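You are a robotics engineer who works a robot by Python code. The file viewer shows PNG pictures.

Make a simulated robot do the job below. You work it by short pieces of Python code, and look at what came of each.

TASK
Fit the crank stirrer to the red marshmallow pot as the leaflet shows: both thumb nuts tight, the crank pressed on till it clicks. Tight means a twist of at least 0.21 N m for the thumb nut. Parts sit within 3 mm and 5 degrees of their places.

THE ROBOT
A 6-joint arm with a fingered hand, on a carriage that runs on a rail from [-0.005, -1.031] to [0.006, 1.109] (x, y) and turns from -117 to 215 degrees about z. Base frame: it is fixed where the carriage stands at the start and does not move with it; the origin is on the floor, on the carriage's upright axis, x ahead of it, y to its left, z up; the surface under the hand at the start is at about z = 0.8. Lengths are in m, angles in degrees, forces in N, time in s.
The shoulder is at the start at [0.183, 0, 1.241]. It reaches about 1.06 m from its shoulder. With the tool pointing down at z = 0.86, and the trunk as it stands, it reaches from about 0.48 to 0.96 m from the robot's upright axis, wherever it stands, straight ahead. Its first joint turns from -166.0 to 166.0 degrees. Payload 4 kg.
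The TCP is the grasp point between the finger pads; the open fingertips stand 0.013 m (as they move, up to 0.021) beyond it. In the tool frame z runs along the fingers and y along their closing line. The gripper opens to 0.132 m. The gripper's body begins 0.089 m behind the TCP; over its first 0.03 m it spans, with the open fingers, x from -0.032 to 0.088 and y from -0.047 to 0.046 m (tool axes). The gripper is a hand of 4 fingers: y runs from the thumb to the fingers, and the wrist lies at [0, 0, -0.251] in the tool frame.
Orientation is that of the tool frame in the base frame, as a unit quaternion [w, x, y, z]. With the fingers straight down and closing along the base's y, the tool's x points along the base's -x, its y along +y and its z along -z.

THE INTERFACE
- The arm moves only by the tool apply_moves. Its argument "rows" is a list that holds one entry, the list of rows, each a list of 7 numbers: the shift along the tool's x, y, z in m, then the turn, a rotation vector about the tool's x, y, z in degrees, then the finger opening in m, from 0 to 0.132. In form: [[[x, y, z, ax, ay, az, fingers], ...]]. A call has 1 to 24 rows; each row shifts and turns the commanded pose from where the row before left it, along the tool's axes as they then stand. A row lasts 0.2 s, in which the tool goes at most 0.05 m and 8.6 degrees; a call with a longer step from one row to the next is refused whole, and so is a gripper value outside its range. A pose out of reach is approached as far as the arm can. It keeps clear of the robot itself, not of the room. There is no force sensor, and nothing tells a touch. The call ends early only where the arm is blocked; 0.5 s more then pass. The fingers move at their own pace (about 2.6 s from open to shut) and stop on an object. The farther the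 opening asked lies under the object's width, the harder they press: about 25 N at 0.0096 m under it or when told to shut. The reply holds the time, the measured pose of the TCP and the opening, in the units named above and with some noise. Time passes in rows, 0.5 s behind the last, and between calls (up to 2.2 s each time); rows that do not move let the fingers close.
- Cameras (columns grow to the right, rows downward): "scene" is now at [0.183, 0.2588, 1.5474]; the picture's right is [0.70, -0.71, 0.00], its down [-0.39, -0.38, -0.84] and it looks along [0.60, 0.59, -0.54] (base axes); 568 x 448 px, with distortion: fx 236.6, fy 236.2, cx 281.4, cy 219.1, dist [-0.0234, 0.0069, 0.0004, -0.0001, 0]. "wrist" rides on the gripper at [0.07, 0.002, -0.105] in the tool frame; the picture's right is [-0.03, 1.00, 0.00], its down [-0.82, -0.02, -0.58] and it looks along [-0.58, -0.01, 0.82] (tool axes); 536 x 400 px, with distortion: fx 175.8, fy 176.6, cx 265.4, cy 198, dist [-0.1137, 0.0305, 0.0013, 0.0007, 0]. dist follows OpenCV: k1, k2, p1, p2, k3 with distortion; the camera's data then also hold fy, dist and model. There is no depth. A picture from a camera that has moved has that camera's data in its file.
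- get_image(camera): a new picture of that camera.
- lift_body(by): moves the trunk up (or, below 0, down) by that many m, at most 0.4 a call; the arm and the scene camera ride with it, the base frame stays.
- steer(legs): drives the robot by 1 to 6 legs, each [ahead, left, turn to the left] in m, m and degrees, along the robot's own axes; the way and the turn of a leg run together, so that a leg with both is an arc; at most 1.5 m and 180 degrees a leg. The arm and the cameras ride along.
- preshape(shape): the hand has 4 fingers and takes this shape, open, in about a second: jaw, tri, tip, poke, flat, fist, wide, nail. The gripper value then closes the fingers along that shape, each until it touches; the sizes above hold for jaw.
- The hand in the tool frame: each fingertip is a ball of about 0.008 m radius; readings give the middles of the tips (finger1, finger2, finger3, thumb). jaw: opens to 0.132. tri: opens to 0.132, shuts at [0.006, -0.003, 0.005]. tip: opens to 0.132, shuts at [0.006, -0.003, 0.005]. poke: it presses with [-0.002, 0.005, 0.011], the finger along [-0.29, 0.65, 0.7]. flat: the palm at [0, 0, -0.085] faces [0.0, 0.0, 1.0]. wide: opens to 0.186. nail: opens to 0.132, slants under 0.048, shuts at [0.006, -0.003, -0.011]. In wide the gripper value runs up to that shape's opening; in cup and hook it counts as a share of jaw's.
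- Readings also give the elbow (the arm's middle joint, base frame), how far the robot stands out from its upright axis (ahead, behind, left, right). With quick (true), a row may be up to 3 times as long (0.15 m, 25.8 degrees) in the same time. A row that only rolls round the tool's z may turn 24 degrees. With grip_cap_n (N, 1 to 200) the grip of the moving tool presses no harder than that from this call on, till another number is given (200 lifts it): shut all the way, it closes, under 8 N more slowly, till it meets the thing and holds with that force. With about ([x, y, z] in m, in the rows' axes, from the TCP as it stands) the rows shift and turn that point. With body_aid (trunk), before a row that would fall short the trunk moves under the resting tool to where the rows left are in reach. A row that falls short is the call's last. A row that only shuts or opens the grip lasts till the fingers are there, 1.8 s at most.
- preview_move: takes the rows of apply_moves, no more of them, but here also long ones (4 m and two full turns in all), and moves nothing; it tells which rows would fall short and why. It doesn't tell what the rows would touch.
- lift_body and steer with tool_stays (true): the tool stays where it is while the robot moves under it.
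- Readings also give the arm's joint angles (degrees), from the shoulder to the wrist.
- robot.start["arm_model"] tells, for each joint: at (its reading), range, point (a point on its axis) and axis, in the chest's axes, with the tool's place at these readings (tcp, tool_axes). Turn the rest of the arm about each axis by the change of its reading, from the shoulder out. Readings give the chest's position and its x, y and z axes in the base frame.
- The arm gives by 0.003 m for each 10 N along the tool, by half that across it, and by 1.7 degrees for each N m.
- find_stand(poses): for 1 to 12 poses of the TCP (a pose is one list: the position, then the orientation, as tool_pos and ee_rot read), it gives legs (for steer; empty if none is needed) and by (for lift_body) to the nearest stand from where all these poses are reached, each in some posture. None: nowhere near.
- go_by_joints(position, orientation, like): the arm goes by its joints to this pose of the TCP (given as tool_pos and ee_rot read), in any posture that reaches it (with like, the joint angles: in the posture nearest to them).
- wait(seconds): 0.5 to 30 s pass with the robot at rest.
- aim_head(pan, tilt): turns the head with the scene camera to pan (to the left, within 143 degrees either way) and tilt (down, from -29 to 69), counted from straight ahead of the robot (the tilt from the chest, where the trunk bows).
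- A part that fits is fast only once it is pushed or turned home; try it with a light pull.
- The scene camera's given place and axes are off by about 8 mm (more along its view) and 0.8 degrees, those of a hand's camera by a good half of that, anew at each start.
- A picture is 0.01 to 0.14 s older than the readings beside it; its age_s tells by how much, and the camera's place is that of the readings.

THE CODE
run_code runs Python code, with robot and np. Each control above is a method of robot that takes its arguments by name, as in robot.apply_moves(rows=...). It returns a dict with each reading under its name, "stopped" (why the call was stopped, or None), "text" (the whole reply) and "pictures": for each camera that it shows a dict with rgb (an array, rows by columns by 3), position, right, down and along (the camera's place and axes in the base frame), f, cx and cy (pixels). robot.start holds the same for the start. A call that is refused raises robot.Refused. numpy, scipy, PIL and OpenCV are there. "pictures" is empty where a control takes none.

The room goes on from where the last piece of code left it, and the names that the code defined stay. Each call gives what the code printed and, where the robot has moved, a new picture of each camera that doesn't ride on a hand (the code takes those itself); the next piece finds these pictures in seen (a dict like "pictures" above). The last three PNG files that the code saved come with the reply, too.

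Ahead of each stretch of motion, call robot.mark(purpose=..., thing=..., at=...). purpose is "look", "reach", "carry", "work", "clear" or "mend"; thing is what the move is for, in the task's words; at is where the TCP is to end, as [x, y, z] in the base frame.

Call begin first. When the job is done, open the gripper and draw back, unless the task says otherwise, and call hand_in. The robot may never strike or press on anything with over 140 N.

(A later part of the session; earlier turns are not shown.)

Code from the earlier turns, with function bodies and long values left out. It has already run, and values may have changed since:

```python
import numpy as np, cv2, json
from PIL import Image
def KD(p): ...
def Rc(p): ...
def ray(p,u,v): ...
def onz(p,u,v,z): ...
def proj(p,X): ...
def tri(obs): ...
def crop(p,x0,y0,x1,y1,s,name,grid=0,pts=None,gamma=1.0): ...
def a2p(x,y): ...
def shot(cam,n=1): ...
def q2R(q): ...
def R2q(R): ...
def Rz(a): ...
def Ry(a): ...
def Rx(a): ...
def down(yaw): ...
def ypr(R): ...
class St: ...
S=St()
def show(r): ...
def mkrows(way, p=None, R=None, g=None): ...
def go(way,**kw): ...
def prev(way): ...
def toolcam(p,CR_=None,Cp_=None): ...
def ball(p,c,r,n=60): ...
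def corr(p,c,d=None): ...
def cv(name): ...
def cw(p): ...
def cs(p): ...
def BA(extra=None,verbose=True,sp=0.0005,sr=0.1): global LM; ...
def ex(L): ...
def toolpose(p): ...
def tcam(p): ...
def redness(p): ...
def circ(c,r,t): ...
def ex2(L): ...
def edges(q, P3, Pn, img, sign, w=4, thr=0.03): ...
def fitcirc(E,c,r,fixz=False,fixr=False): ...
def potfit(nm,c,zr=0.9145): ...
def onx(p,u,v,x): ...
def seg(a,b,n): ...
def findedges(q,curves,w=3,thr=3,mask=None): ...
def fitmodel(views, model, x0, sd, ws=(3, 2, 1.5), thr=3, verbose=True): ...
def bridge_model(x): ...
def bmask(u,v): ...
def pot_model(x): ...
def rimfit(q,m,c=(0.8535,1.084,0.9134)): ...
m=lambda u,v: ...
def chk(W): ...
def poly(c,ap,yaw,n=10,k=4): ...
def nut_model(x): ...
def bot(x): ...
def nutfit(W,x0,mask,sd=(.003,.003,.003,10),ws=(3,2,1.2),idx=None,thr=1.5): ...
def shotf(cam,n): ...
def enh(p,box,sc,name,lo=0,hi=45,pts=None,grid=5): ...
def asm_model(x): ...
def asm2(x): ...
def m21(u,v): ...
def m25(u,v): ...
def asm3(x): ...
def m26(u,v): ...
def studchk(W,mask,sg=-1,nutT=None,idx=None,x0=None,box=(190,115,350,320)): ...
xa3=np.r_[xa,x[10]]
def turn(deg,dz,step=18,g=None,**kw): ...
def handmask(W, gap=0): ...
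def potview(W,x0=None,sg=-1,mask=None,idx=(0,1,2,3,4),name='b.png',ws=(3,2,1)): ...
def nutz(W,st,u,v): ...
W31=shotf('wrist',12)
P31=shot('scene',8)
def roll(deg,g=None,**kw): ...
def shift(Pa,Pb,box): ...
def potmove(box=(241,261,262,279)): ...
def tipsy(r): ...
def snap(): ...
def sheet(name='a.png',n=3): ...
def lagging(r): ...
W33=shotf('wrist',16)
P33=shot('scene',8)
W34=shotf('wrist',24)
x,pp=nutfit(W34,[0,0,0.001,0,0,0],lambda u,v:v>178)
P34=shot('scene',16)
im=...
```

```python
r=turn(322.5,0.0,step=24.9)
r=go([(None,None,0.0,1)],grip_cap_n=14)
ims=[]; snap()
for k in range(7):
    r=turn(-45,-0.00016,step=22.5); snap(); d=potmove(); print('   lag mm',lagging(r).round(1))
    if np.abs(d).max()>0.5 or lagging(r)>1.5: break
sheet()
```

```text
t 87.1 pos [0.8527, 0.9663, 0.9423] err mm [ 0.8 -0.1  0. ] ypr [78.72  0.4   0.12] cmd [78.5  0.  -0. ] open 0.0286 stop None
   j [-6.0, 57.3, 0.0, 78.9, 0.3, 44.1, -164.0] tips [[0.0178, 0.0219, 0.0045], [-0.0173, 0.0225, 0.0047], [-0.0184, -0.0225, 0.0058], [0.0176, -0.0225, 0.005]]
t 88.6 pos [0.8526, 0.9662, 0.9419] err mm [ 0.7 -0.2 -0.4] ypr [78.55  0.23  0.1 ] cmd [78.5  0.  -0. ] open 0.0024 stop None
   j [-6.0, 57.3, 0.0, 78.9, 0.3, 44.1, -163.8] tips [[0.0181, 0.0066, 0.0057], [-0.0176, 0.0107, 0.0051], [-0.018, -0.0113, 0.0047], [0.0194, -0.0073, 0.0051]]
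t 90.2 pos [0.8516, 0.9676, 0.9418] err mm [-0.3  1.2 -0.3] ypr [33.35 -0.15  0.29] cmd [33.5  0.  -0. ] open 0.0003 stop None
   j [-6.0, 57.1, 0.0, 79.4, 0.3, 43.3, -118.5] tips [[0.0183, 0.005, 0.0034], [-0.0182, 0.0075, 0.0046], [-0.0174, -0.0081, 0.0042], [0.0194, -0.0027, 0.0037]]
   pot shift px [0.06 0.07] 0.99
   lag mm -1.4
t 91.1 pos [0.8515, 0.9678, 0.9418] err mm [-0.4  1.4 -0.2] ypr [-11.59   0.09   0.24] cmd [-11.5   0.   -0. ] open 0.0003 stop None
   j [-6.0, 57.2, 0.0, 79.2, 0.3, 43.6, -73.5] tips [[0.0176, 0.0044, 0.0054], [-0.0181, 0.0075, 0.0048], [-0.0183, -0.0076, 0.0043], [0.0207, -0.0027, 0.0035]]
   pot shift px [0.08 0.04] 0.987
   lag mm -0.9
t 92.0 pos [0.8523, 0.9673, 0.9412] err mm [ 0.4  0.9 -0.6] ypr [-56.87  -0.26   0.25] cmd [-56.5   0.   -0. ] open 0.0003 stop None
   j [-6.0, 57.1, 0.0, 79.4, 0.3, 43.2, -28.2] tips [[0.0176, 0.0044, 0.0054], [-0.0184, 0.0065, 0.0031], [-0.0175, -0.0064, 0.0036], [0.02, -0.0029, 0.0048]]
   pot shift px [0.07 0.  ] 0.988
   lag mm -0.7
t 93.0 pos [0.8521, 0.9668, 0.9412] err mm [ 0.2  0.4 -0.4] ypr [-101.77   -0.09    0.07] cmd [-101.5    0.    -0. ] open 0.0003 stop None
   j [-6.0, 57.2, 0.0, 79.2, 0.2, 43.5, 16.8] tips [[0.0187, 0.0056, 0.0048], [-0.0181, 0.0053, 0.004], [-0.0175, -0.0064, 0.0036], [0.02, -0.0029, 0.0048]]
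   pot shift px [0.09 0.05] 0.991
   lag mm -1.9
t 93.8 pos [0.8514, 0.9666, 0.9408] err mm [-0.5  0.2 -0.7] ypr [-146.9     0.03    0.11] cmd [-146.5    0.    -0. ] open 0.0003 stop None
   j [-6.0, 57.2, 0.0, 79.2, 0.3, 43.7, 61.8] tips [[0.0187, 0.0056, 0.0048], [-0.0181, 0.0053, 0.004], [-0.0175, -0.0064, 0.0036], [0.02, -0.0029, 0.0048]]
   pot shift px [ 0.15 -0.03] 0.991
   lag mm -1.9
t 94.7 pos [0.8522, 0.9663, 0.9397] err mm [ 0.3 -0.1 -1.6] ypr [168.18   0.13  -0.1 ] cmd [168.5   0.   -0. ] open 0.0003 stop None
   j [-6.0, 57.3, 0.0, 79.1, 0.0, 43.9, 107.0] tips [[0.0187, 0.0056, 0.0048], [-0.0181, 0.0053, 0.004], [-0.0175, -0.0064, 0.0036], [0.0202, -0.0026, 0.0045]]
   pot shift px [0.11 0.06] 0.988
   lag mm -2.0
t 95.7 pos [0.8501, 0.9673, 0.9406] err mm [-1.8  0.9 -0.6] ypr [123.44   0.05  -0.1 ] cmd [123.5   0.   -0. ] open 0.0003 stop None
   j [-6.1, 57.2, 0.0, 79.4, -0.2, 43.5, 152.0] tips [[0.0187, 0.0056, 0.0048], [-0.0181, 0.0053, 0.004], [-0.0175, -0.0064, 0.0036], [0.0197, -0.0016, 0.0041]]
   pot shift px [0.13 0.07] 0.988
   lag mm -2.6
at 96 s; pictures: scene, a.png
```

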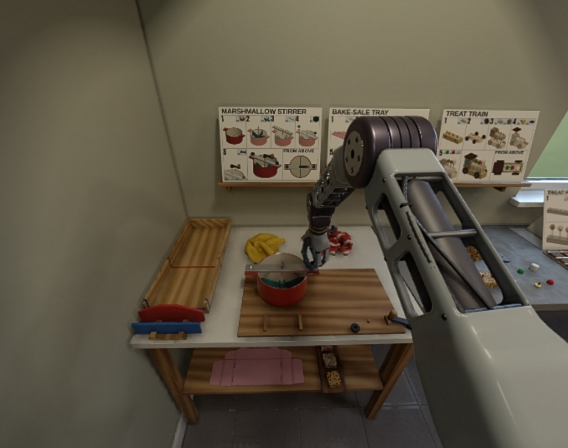

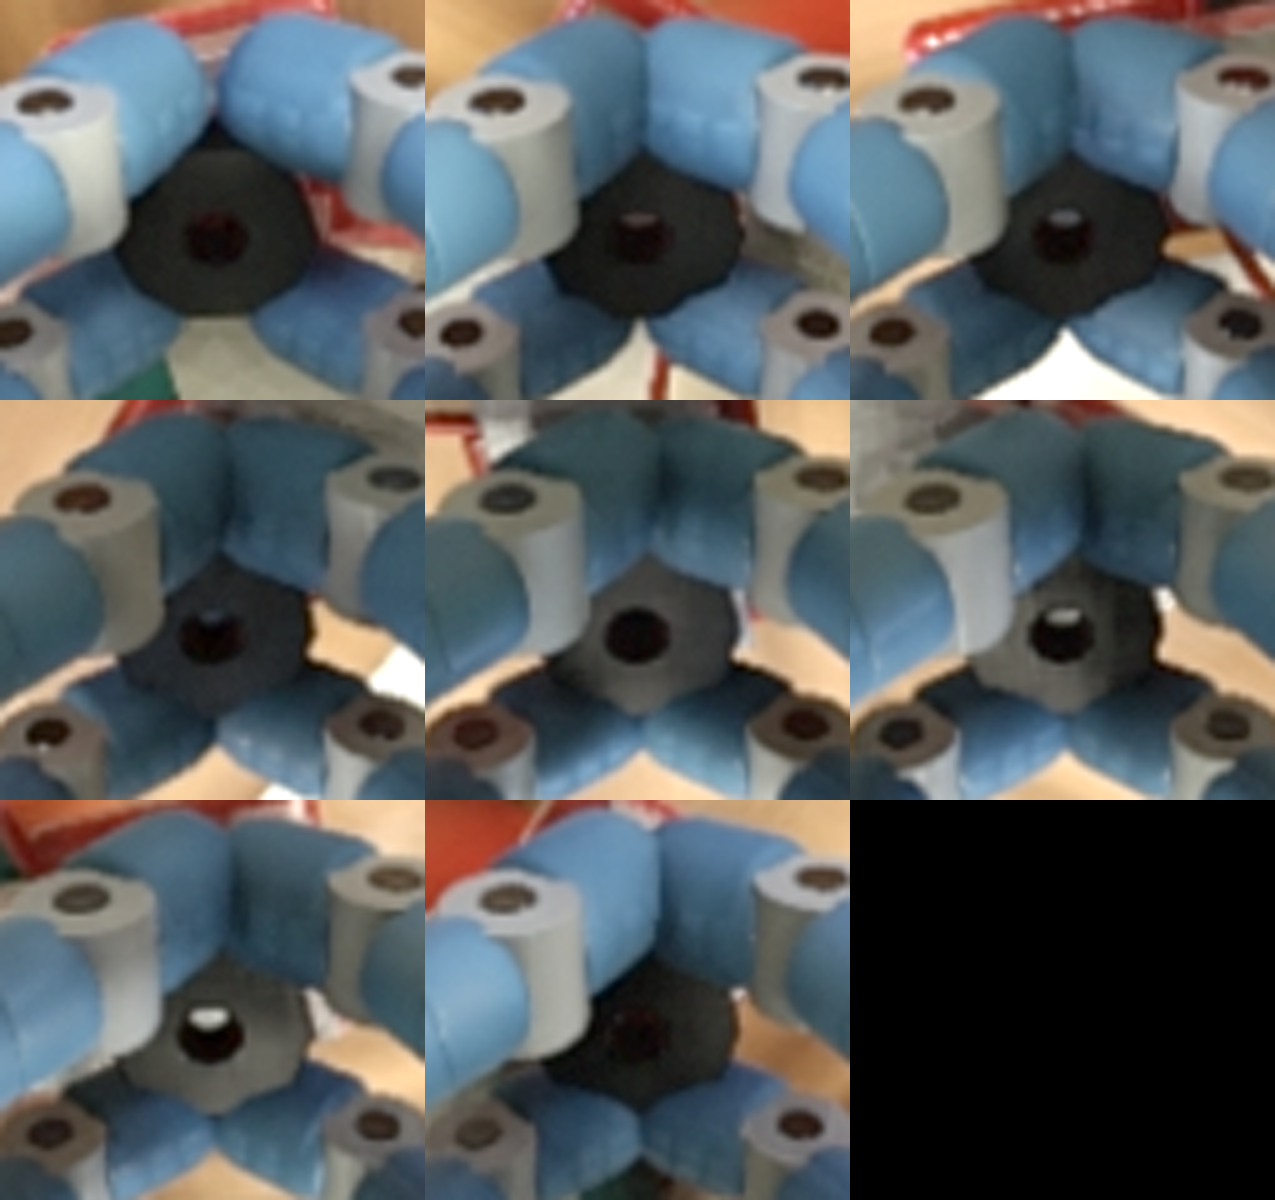

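```python
def measure(mask,sg=-1,x0=None,name='b.png'):
    W=shotf('wrist',12)
    x,pp=nutfit(W,[0,0,0.0005,0,0,0],lambda u,v:v>178)
    xx,st=potview(W,x0=x0,sg=sg,idx=(0,1,2,3,4,9,10),mask=mask,name=None)
    a,b=toolpose(W); stt=b.T@(st-a)
    ny=ypr(b)[0]-x[3]
    print('nut in tool mm',(x[:3]*1e3).round(1),'rot',x[3].round(1),'world yaw mod36',(ny%36).round(1),'top above stud mm',((stt[2]-x[2])*1e3).round(1))
    if name: enh(W,(225,135,310,225),12,name,0,110)
    return W,x,ny
mA=lambda u,v: v<143 or u<150 or (v>228 and 215<u<312)
r=go([(None,Rz(-9)@S.R,None,1),(None,None,0.028,1)])
W35,x,ny=measure(mA)
cur=ypr(S.R)[0]-360
tgt=ny+36*np.floor((83-ny)/36); print(cur,tgt)
r=turn(tgt-cur,0.0,step=25.5)
r=go([(None,None,0.0,1)],grip_cap_n=14)
ims=[]; snap()
for k in range(7):
    r=turn(-45,-0.00016,step=22.5); snap(); d=potmove(); print('   lag mm',lagging(r).round(1))
    if np.abs(d).max()>0.5 or lagging(r)>1.5: break
sheet()
```

```text
t 97.7 pos [0.8506, 0.9672, 0.9409] err mm [-1.3  0.8 -0.3] ypr [114.65   0.19  -0.29] cmd [114.5   0.   -0. ] open 0.0284 stop None
   j [-6.1, 57.3, 0.0, 79.1, -0.3, 43.9, 160.8] tips [[0.0178, 0.022, 0.006], [-0.0171, 0.0223, 0.0049], [-0.0177, -0.0223, 0.005], [0.0177, -0.0217, 0.0048]]
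n 68 med 0.188
pot [ 0.8509  1.0814  0.9138 -0.5908] tool [0.8498 0.9671 0.9408] [114.65   0.3   -0.14] stud in tool mm [ 0.3 -0.2  3.9]
nut in tool mm [-0.3  0.5 -0.7] rot 2.7 world yaw mod36 4.0 top above stud mm 4.6
-245.50000000000094 75.95104329632015
t 100.7 pos [0.8525, 0.9665, 0.94] err mm [ 0.6  0.1 -1.2] ypr [75.94  0.39  0.13] cmd [75.95  0.   -0.  ] open 0.0284 stop None
   j [-6.1, 57.3, 0.0, 78.9, 0.1, 44.0, -161.0] tips [[0.0178, 0.022, 0.006], [-0.0171, 0.0223, 0.0049], [-0.0177, -0.0223, 0.005], [0.0177, -0.0217, 0.0048]]
t 102.7 pos [0.8518, 0.9683, 0.9402] err mm [-0.1  1.9 -1. ] ypr [75.62  0.23  0.11] cmd [75.95  0.   -0.  ] open 0.0037 stop None
   j [-6.1, 57.4, 0.0, 78.9, 0.1, 43.9, -160.7] tips [[0.0178, 0.0087, 0.0043], [-0.0181, 0.007, 0.0043], [-0.0183, -0.0079, 0.004], [0.0195, -0.0058, 0.0034]]
t 103.6 pos [0.8516, 0.9684, 0.9399] err mm [-0.3  2.  -1.1] ypr [30.63  0.06  0.22] cmd [30.95  0.   -0.  ] open 0.0037 stop None
   j [-6.0, 57.3, 0.0, 79.2, 0.3, 43.5, -115.9] tips [[0.0185, 0.0067, 0.0027], [-0.0175, 0.006, 0.0036], [-0.0182, -0.0058, 0.0034], [0.0182, -0.005, 0.0044]]
   pot shift px [0.14 0.01] 0.989
   lag mm -0.8
t 104.5 pos [0.8516, 0.9681, 0.9399] err mm [-0.3  1.7 -0.9] ypr [-14.14  -0.24   0.09] cmd [-14.05   0.    -0.  ] open 0.0025 stop None
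   j [-6.1, 57.2, 0.0, 79.5, 0.1, 43.1, -70.8] tips [[0.0179, 0.0079, 0.0034], [-0.0175, 0.006, 0.0036], [-0.0176, -0.0053, 0.0034], [0.0182, -0.005, 0.0044]]
   pot shift px [ 0.07 -0.01] 0.989
   lag mm -1.1
t 105.3 pos [0.8514, 0.9681, 0.9397] err mm [-0.5  1.7 -1. ] ypr [-59.08   0.    -0.  ] cmd [-59.05   0.    -0.  ] open 0.0017 stop None
   j [-6.2, 57.2, 0.0, 79.4, -0.2, 43.3, -25.6] tips [[0.0176, 0.0062, 0.0029], [-0.0185, 0.0052, 0.004], [-0.0176, -0.0053, 0.0034], [0.0191, -0.0039, 0.0045]]
   pot shift px [ 0.12 -0.07] 0.991
   lag mm -1.2
t 106.2 pos [0.8521, 0.967, 0.9398] err mm [ 0.2  0.6 -0.7] ypr [-104.06    0.18   -0.14] cmd [-104.05    0.     -0.  ] open 0.002 stop None
   j [-6.1, 57.4, 0.0, 79.1, -0.1, 43.8, 19.3] tips [[0.0177, 0.0069, 0.0042], [-0.0179, 0.0061, 0.004], [-0.0176, -0.0069, 0.0036], [0.0189, -0.0051, 0.0036]]
   pot shift px [0.13 0.05] 0.99
   lag mm -1.3
t 107.2 pos [0.8522, 0.9668, 0.9396] err mm [ 0.3  0.4 -0.8] ypr [-149.51    0.17    0.19] cmd [-149.05    0.     -0.  ] open 0.0008 stop None
   j [-6.0, 57.4, 0.0, 79.1, 0.1, 43.7, 64.4] tips [[0.0178, 0.0064, 0.0028], [-0.0184, 0.0055, 0.003], [-0.0184, -0.005, 0.004], [0.0205, -0.0037, 0.0041]]
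   pot shift px [0.1  0.02] 0.989
   lag mm -1.1
t 108.2 pos [0.852, 0.967, 0.9397] err mm [ 0.1  0.6 -0.5] ypr [165.86   0.23   0.03] cmd [165.95   0.    -0.  ] open 0.0 stop None
   j [-6.1, 57.4, 0.0, 79.1, 0.1, 43.8, 109.3] tips [[0.0178, 0.0054, 0.0042], [-0.0178, 0.0048, 0.0032], [-0.0184, -0.005, 0.004], [0.0201, -0.0024, 0.0038]]
   pot shift px [0.1  0.05] 0.989
   lag mm -1.6
t 109.1 pos [0.8522, 0.9673, 0.9395] err mm [ 0.3  0.9 -0.5] ypr [120.57   0.41  -0.03] cmd [120.95   0.    -0.  ] open 0.0 stop None
   j [-6.1, 57.5, 0.0, 78.9, -0.1, 44.0, 154.6] tips [[0.0178, 0.0054, 0.0042], [-0.0178, 0.0048, 0.0032], [-0.0184, -0.005, 0.004], [0.0203, -0.0027, 0.0035]]
   pot shift px [0.14 0.07] 0.988
   lag mm -1.5
at 109 s; pictures: scene, b.png, a.png
```

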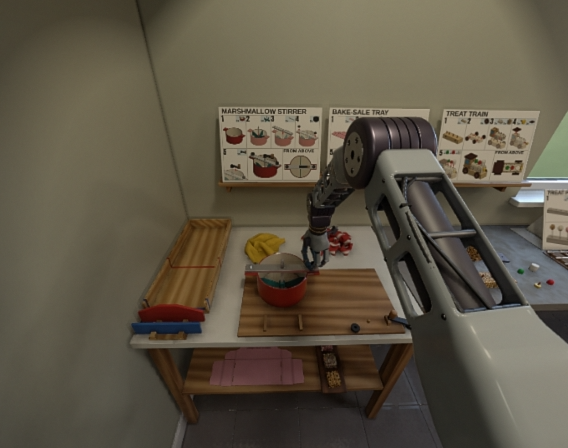

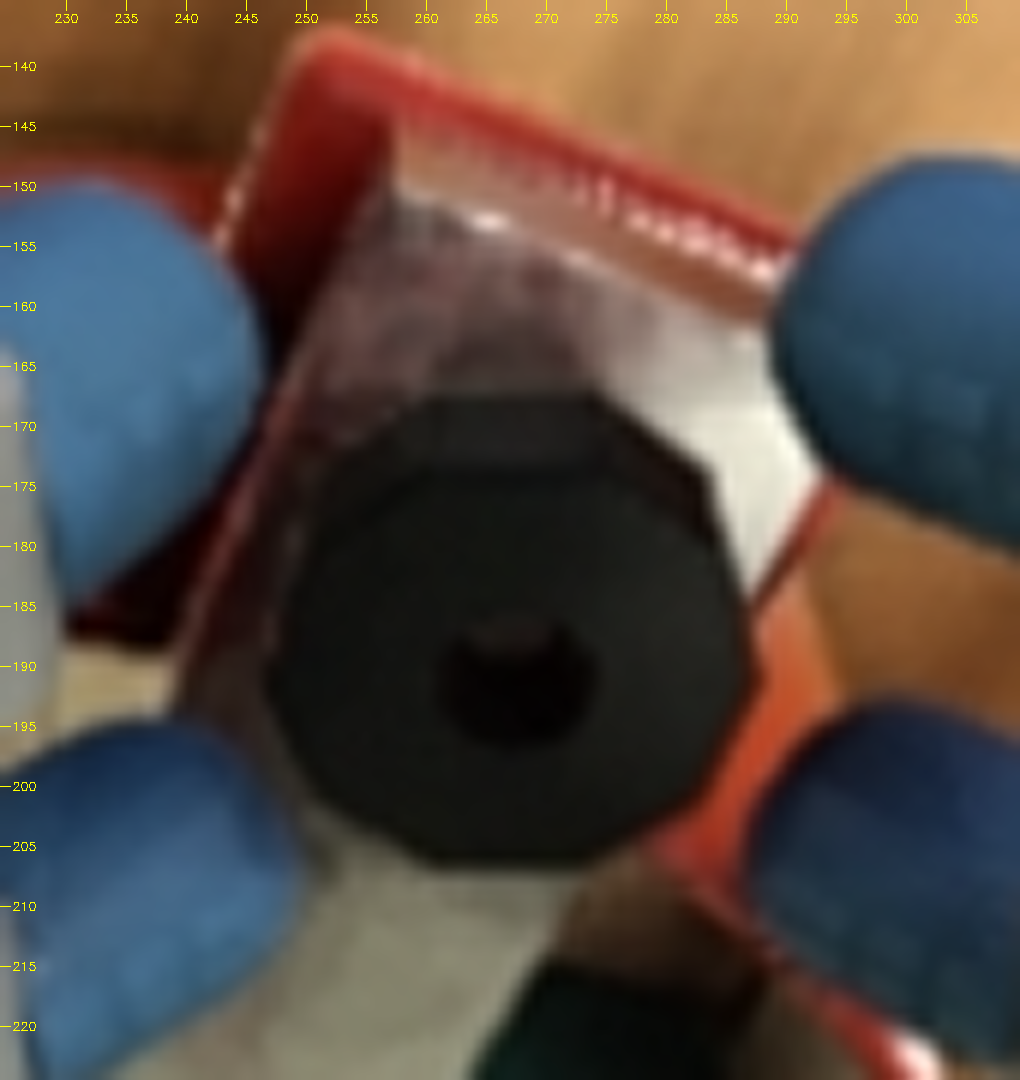

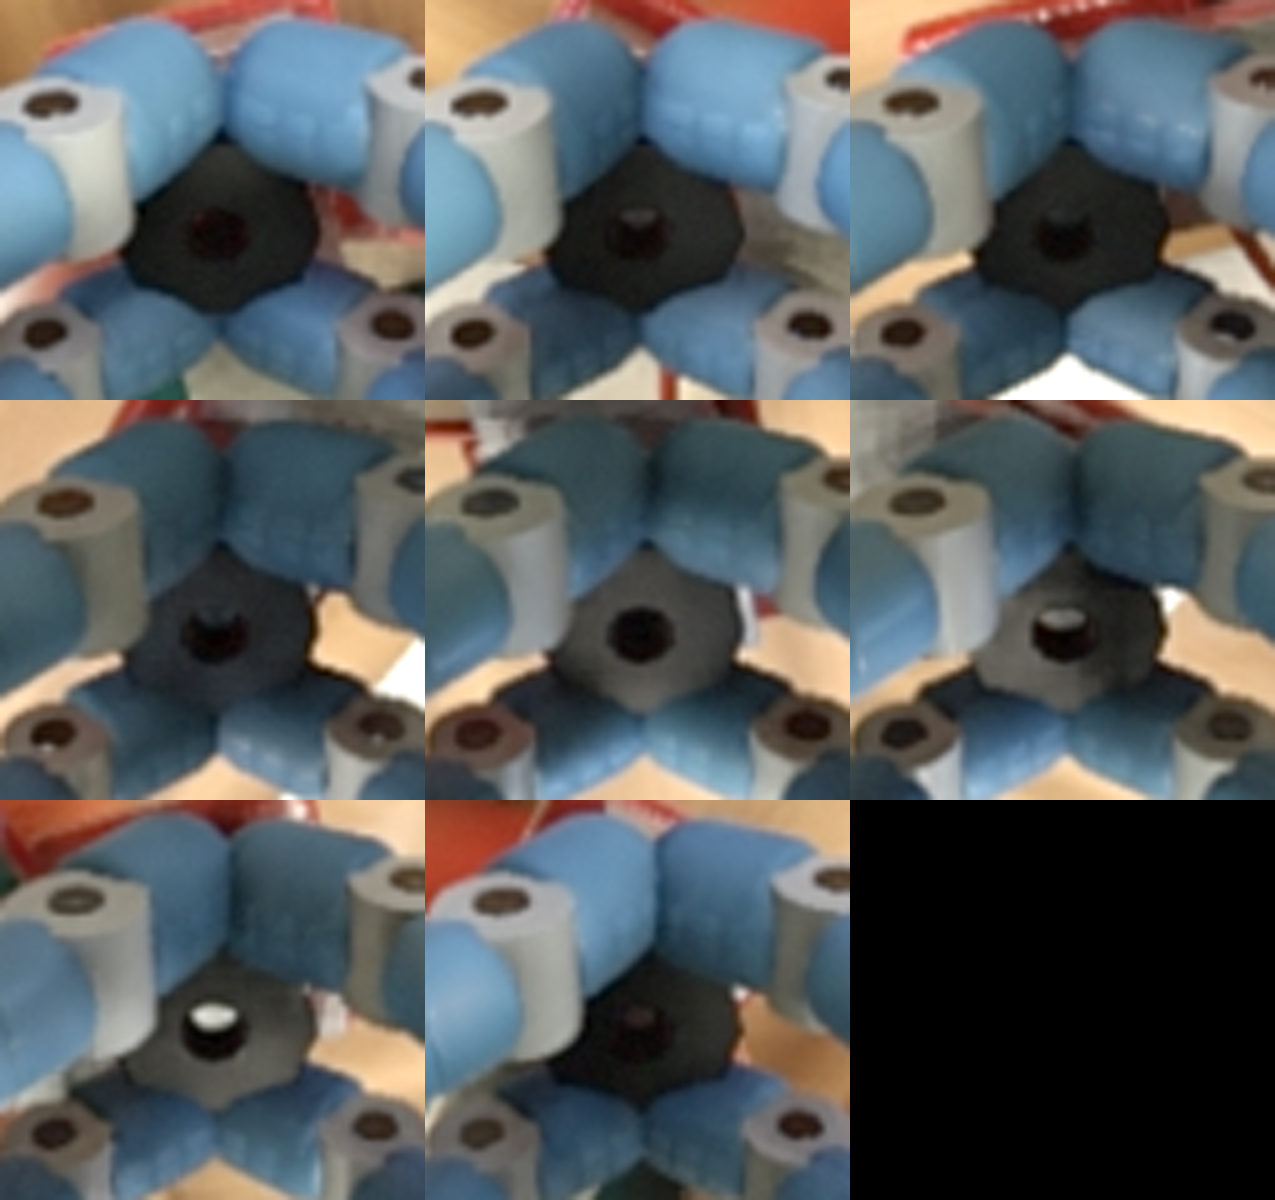

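```python
def unwrapped(): 
    j=S.last['joint angles']; est=-91.2-j[0]-j[6]; y=ypr(S.R)[0]
    return y+360*round((est-y)/360)
def rewind(ny,cap=14):
    j1=S.last['joint angles'][0]; ymax=-91.2-j1+168
    tgt=ny+36*np.floor((ymax-ny)/36); cur=unwrapped()
    r=turn(tgt-cur,0.0,step=25.5)
    return go([(None,None,0.0,1)],grip_cap_n=cap)
def stroke(box=(241,261,262,279),n=7):
    global ims
    ims=[]; snap()
    for k in range(n):
        r=turn(-45,-0.00016,step=22.5); snap(); d=potmove(box); print('   lag mm',lagging(r).round(1))
        if np.abs(d).max()>0.5 or lagging(r)>1.5: break
    sheet()
r=go([(None,Rz(-9)@S.R,None,1),(None,None,0.028,1)])
W36,x,ny=measure(mA)
rewind(ny); stroke()
```

```text
t 111.1 pos [0.8528, 0.9658, 0.9394] err mm [ 0.9 -0.6 -0.6] ypr [112.18   0.16  -0.03] cmd [111.95   0.    -0.  ] open 0.0275 stop None
   j [-6.0, 57.5, 0.0, 78.9, -0.1, 43.8, 163.0] tips [[0.0176, 0.0219, 0.0049], [-0.0186, 0.0219, 0.0057], [-0.0176, -0.022, 0.0046], [0.0176, -0.0219, 0.0056]]
n 65 med 0.179
pot [ 0.8518  1.0807  0.9128 -0.6816] tool [0.8513 0.9658 0.9385] [112.14   0.29  -0.12] stud in tool mm [-0.6  0.4  2.7]
nut in tool mm [-1.5  0.8 -0.9] rot 0.7 world yaw mod36 3.5 top above stud mm 3.5
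t 114.2 pos [0.851, 0.9674, 0.9397] err mm [-0.9  1.  -0.3] ypr [75.87 -0.09  0.07] cmd [75.46  0.   -0.  ] open 0.0273 stop None
   j [-6.0, 57.3, 0.0, 79.5, 0.1, 43.0, -160.9] tips [[0.0176, 0.0219, 0.0049], [-0.0186, 0.0219, 0.0057], [-0.0176, -0.022, 0.0046], [0.0176, -0.0219, 0.0056]]
t 115.5 pos [0.8508, 0.967, 0.9396] err mm [-1.1  0.6 -0.4] ypr [75.62 -0.27  0.21] cmd [75.46  0.   -0.  ] open 0.0 stop None
   j [-6.0, 57.3, 0.0, 79.5, 0.0, 43.0, -160.6] tips [[0.0175, 0.0089, 0.0062], [-0.0184, 0.0131, 0.0064], [-0.0185, -0.0131, 0.0053], [0.0176, -0.0072, 0.0059]]
t 117.2 pos [0.8511, 0.9672, 0.9375] err mm [-0.8  0.8 -2.4] ypr [30.74 -0.11  0.03] cmd [30.46  0.   -0.  ] open 0.0 stop None
   j [-6.1, 57.4, 0.0, 79.4, -0.1, 43.1, -115.5] tips [[0.0181, 0.0066, 0.0044], [-0.0172, 0.0073, 0.0052], [-0.0186, -0.007, 0.0038], [0.0187, -0.0033, 0.0044]]
   pot shift px [0.15 0.02] 0.988
   lag mm -1.5
t 118.1 pos [0.851, 0.967, 0.9374] err mm [-0.9  0.6 -2.3] ypr [-14.82  -0.1   -0.13] cmd [-14.54   0.    -0.  ] open 0.0 stop None
   j [-6.1, 57.4, 0.0, 79.4, -0.2, 43.1, -69.9] tips [[0.0181, 0.0066, 0.0044], [-0.0185, 0.0064, 0.0038], [-0.0184, -0.006, 0.0039], [0.0199, -0.0023, 0.004]]
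   pot shift px [0.13 0.04] 0.989
   lag mm -1.9
t 119.1 pos [0.851, 0.9673, 0.9371] err mm [-0.9  0.9 -2.5] ypr [-59.75   0.06  -0.1 ] cmd [-59.54   0.    -0.  ] open 0.0 stop None
   j [-6.1, 57.5, 0.0, 79.3, -0.1, 43.3, -25.1] tips [[0.0181, 0.0066, 0.0044], [-0.0185, 0.0064, 0.0038], [-0.0184, -0.006, 0.0039], [0.0199, -0.0023, 0.004]]
   pot shift px [0.17 0.05] 0.988
   lag mm -1.9
t 119.9 pos [0.851, 0.9674, 0.9373] err mm [-0.9  1.  -2.1] ypr [-104.79    0.     -0.  ] cmd [-104.54    0.     -0.  ] open 0.0 stop None
   j [-6.1, 57.5, 0.0, 79.3, 0.0, 43.3, 19.9] tips [[0.0181, 0.0066, 0.0044], [-0.018, 0.0065, 0.0047], [-0.0178, -0.0048, 0.0047], [0.0199, -0.0023, 0.004]]
   pot shift px [0.13 0.02] 0.988
   lag mm -1.3
t 120.8 pos [0.8503, 0.9669, 0.9375] err mm [-1.6  0.5 -1.7] ypr [-149.26   -0.08    0.14] cmd [-149.54    0.     -0.  ] open 0.0 stop None
   j [-6.0, 57.4, 0.0, 79.4, 0.1, 43.1, 64.2] tips [[0.0174, 0.0027, 0.0039], [-0.0184, 0.0055, 0.0038], [-0.018, -0.0033, 0.004], [0.0203, -0.0037, 0.0051]]
   pot shift px [ 0.11 -0.03] 0.986
   lag mm 1.6
at 121 s; pictures: scene, b.png, a.png
```

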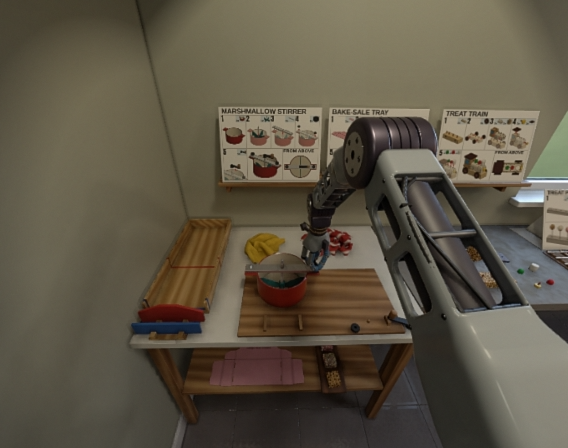

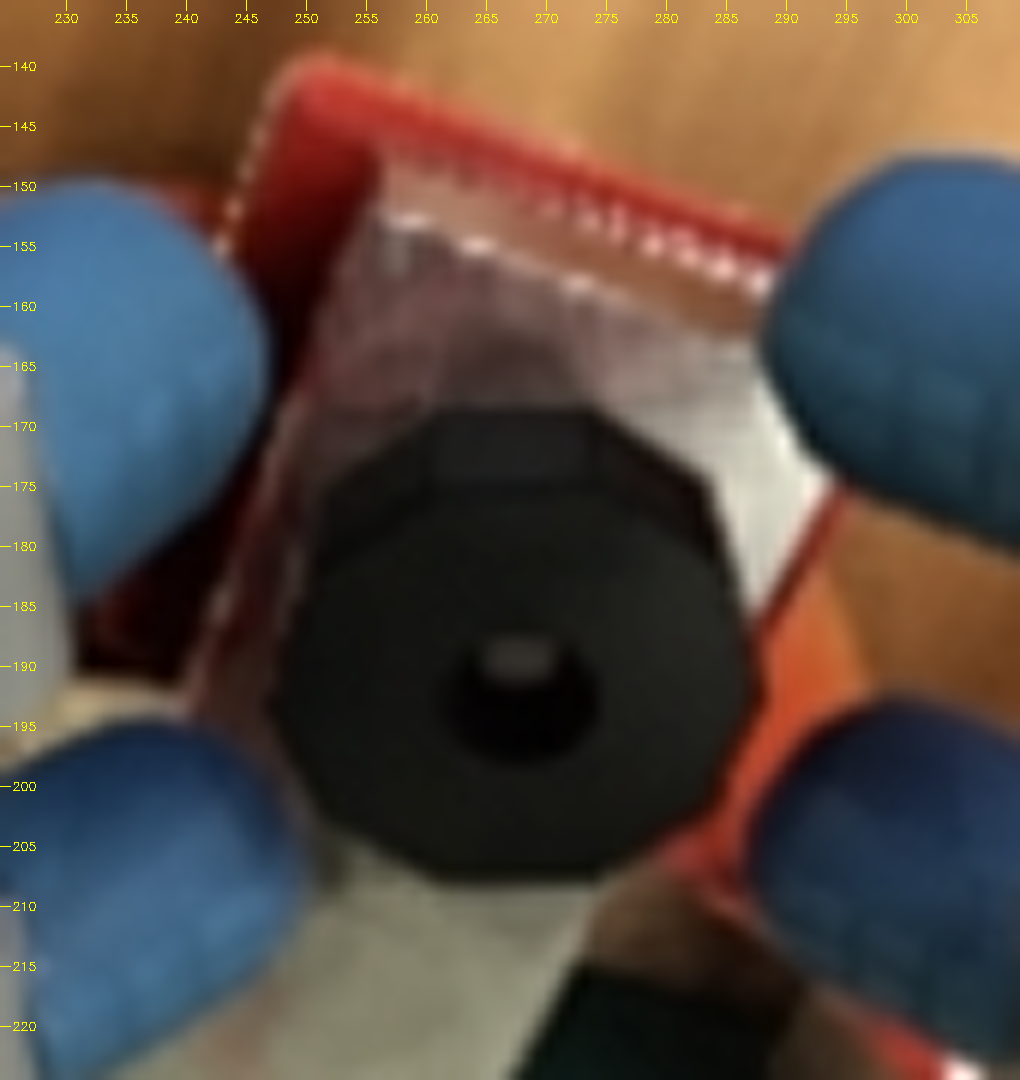

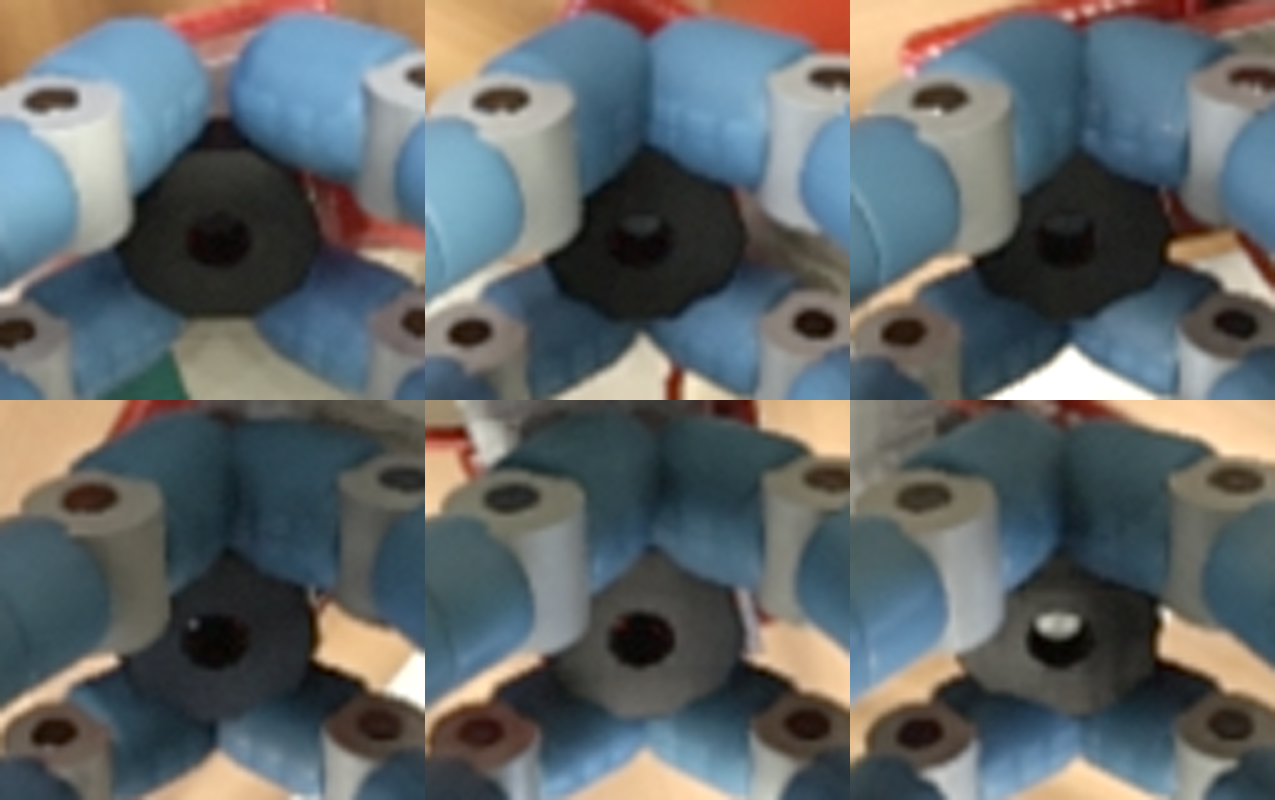

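```python
ims=[]
def snap(sc=7):
    W=shotf('wrist',8); im=np.clip(W['f32'][165:215,235:295]/130,0,1)**0.7*255
    ims.append(cv2.resize(im.astype(np.uint8),None,fx=sc,fy=sc,interpolation=cv2.INTER_CUBIC))
    a,b=toolpose(W); print('   cam yaw',ypr(b)[0].round(2),'give',((ypr(b)[0]-ypr(S.R)[0]+180)%360-180).round(2)); return W
Wa=snap()
for k in range(2):
    r=turn(-10,0,step=5); Wb=snap(); d=potmove(); print('   lag mm',lagging(r).round(1))
    if np.abs(d).max()>0.6: break
sheet()
```

```text
cam yaw -149.21 give 0.33
t 121.5 pos [0.85, 0.9668, 0.9374] err mm [-1.9  0.4 -1.8] ypr [-158.68   -0.09    0.13] cmd [-159.54    0.     -0.  ] open 0.0 stop None
   j [-6.0, 57.3, 0.0, 79.7, 0.1, 42.8, 73.5] tips [[0.018, 0.0019, 0.0036], [-0.0177, 0.008, 0.0053], [-0.0178, -0.0009, 0.0033], [0.019, -0.0051, 0.0047]]
   cam yaw -158.56 give 0.97
   pot shift px [0.17 0.01] 0.988
   lag mm 5.2
t 122.3 pos [0.8501, 0.9666, 0.9374] err mm [-1.8  0.2 -1.8] ypr [-168.29   -0.44    0.16] cmd [-169.54    0.     -0.  ] open 0.0 stop None
   j [-5.9, 57.2, 0.0, 79.9, 0.2, 42.4, 83.2] tips [[0.0174, 0.0016, 0.0032], [-0.0177, 0.008, 0.0053], [-0.0178, -0.0001, 0.0034], [0.0187, -0.0049, 0.0047]]
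   cam yaw -168.28 give 1.26
   pot shift px [0.17 0.03] 0.99
   lag mm 5.6
at 122 s; pictures: scene, a.png
```

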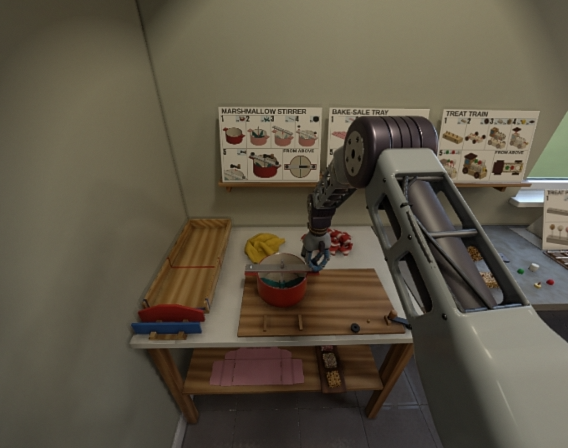

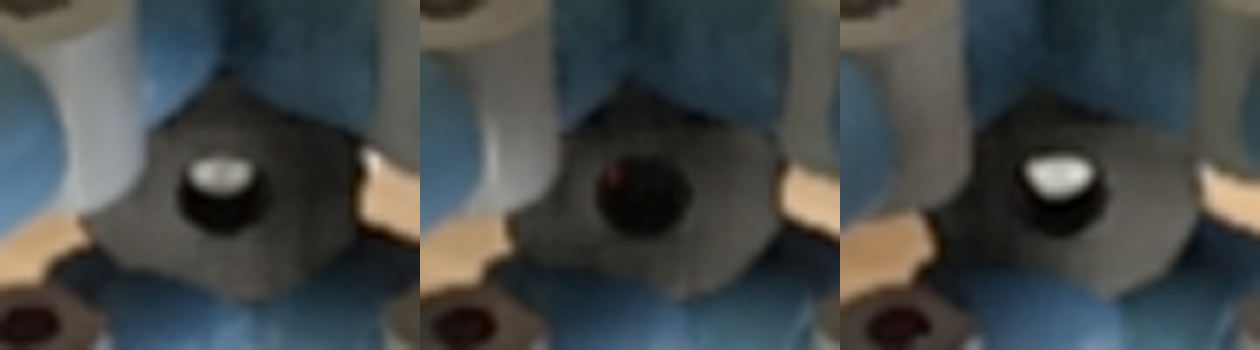

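```python
robot.mark(purpose='clear',thing='first thumb nut',at=[float(S.p[0]),float(S.p[1]),0.975])
r=go([(None,None,0.03,1)])
W37,x,ny=measure(lambda u,v: v<143 or u<150 or u>400,name='b.png')
a,b=toolpose(W37); print('give after release',((ypr(b)[0]-ypr(S.R)[0]+180)%360-180).round(2)); potmove()
crop(W37,0,0,536,330,2.6,'a.png',grid=20,gamma=0.7)
```

```text
t 123.6 pos [0.8517, 0.9668, 0.9383] err mm [-0.2  0.4 -0.9] ypr [-169.1    -0.12   -0.1 ] cmd [-169.54    0.     -0.  ] open 0.0302 stop None
   j [-6.0, 57.5, 0.0, 79.3, -0.1, 43.3, 84.4] tips [[0.0177, 0.0188, 0.0033], [-0.0171, 0.0155, 0.0034], [-0.0183, -0.0168, 0.0031], [0.0185, -0.0226, 0.0038]]
n 46 med 0.337
pot [0.8529 1.0821 0.9146 0.8625] tool [0.8501 0.9671 0.9393] [-169.17    0.03   -0.16] stud in tool mm [4.9 0.4 1.6]
nut in tool mm [ 6.9  0.8 -9. ] rot 5.3 world yaw mod36 5.6 top above stud mm 10.6
give after release 0.37
   pot shift px [-4.36 -0.45] 0.864
at 124 s; pictures: scene, b.png, a.png
```

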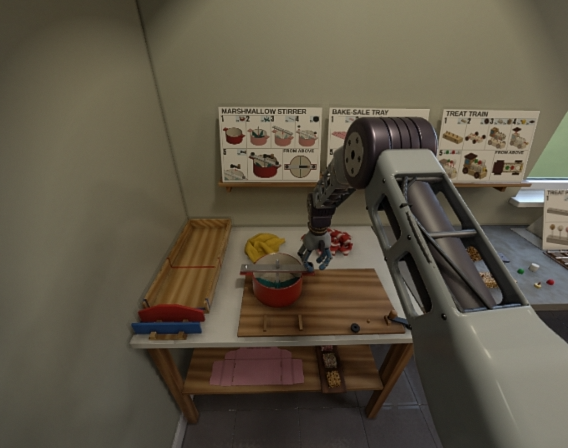

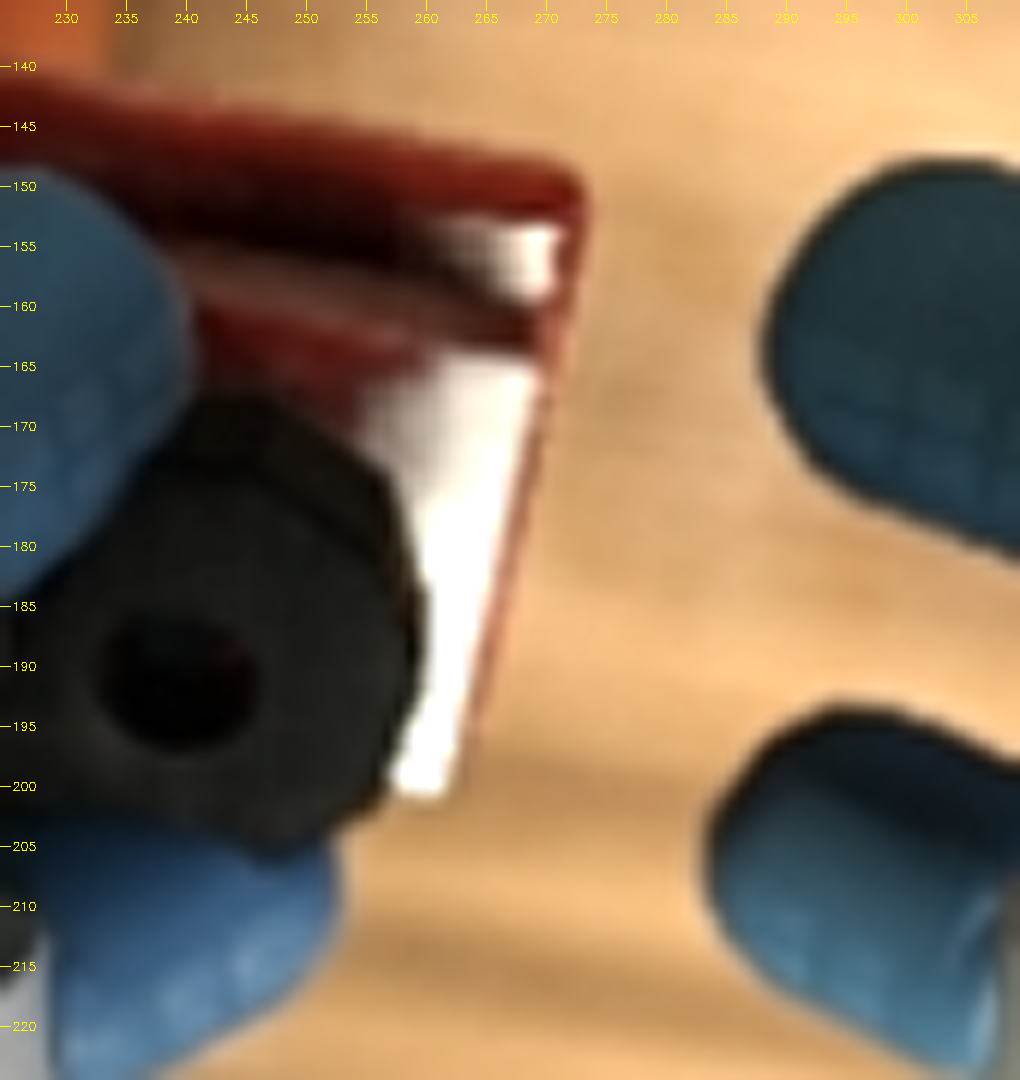

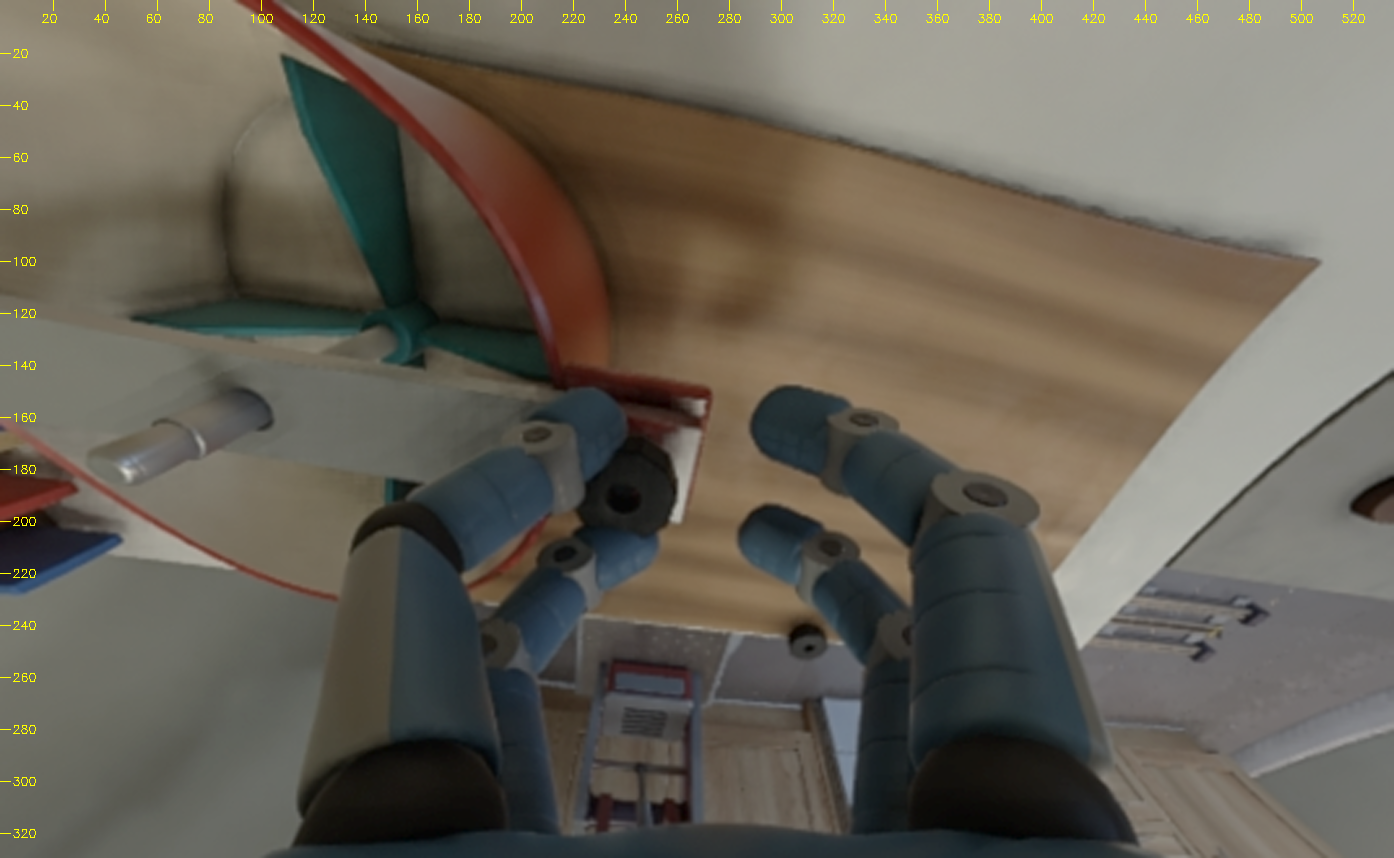

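```python
x0=xa3.copy(); x0[:4]=[0.8475,1.101,0.9137,0]
q=cw(W37); a,b=toolpose(W37)
print('shaft',onz(q,41,179.5,0.9605),'nut',onz(q,239.5,191.5,0.940))
sh=onz(q,41,179.5,0.9605); nt=onz(q,239.5,191.5,0.940)
x0[:2]=nt[:2]+(sh-nt)[:2]/np.linalg.norm((sh-nt)[:2])*0.1145; x0[3]=np.degrees(np.arctan2(-(sh-nt)[0],(sh-nt)[1]))
x37,st=potview(W37,x0=x0,idx=(0,1,2,3),mask=lambda u,v: (u<150 and v<235) or (v<145 and u<225) or (255<u<280 and 160<v<200),ws=(4,2,1))
print('nut in tool',b.T@(nt-a))
T=tcam(W37)
def ony(u,v,z=0.004): return onz(T,u,v,z)
print([ony(*uv) for uv in [(240.5,163.5),(253,208.5),(283,207),(288,163)]])
P37=shot('scene',8); crop(P37,230,235,340,315,12,'c.png',grid=5,gamma=0.7)
```

```text
shaft [0.8503 1.1045 0.9605] nut [0.8466 0.986  0.94  ]
pot [ 0.8509  1.1009  0.9148 -1.5336] tool [0.8501 0.9671 0.9393] [-169.17    0.03   -0.16] stud in tool mm [  1.8 -19.4   1.4]
nut in tool [ 0.0002 -0.0193 -0.0008]
[array([ 0.0194, -0.0172,  0.004 ]), array([-0.0193, -0.0111,  0.004 ]), array([-0.0184,  0.0127,  0.004 ]), array([0.0191, 0.0148, 0.004 ])]
at 124 s; pictures: b.png, c.png
```

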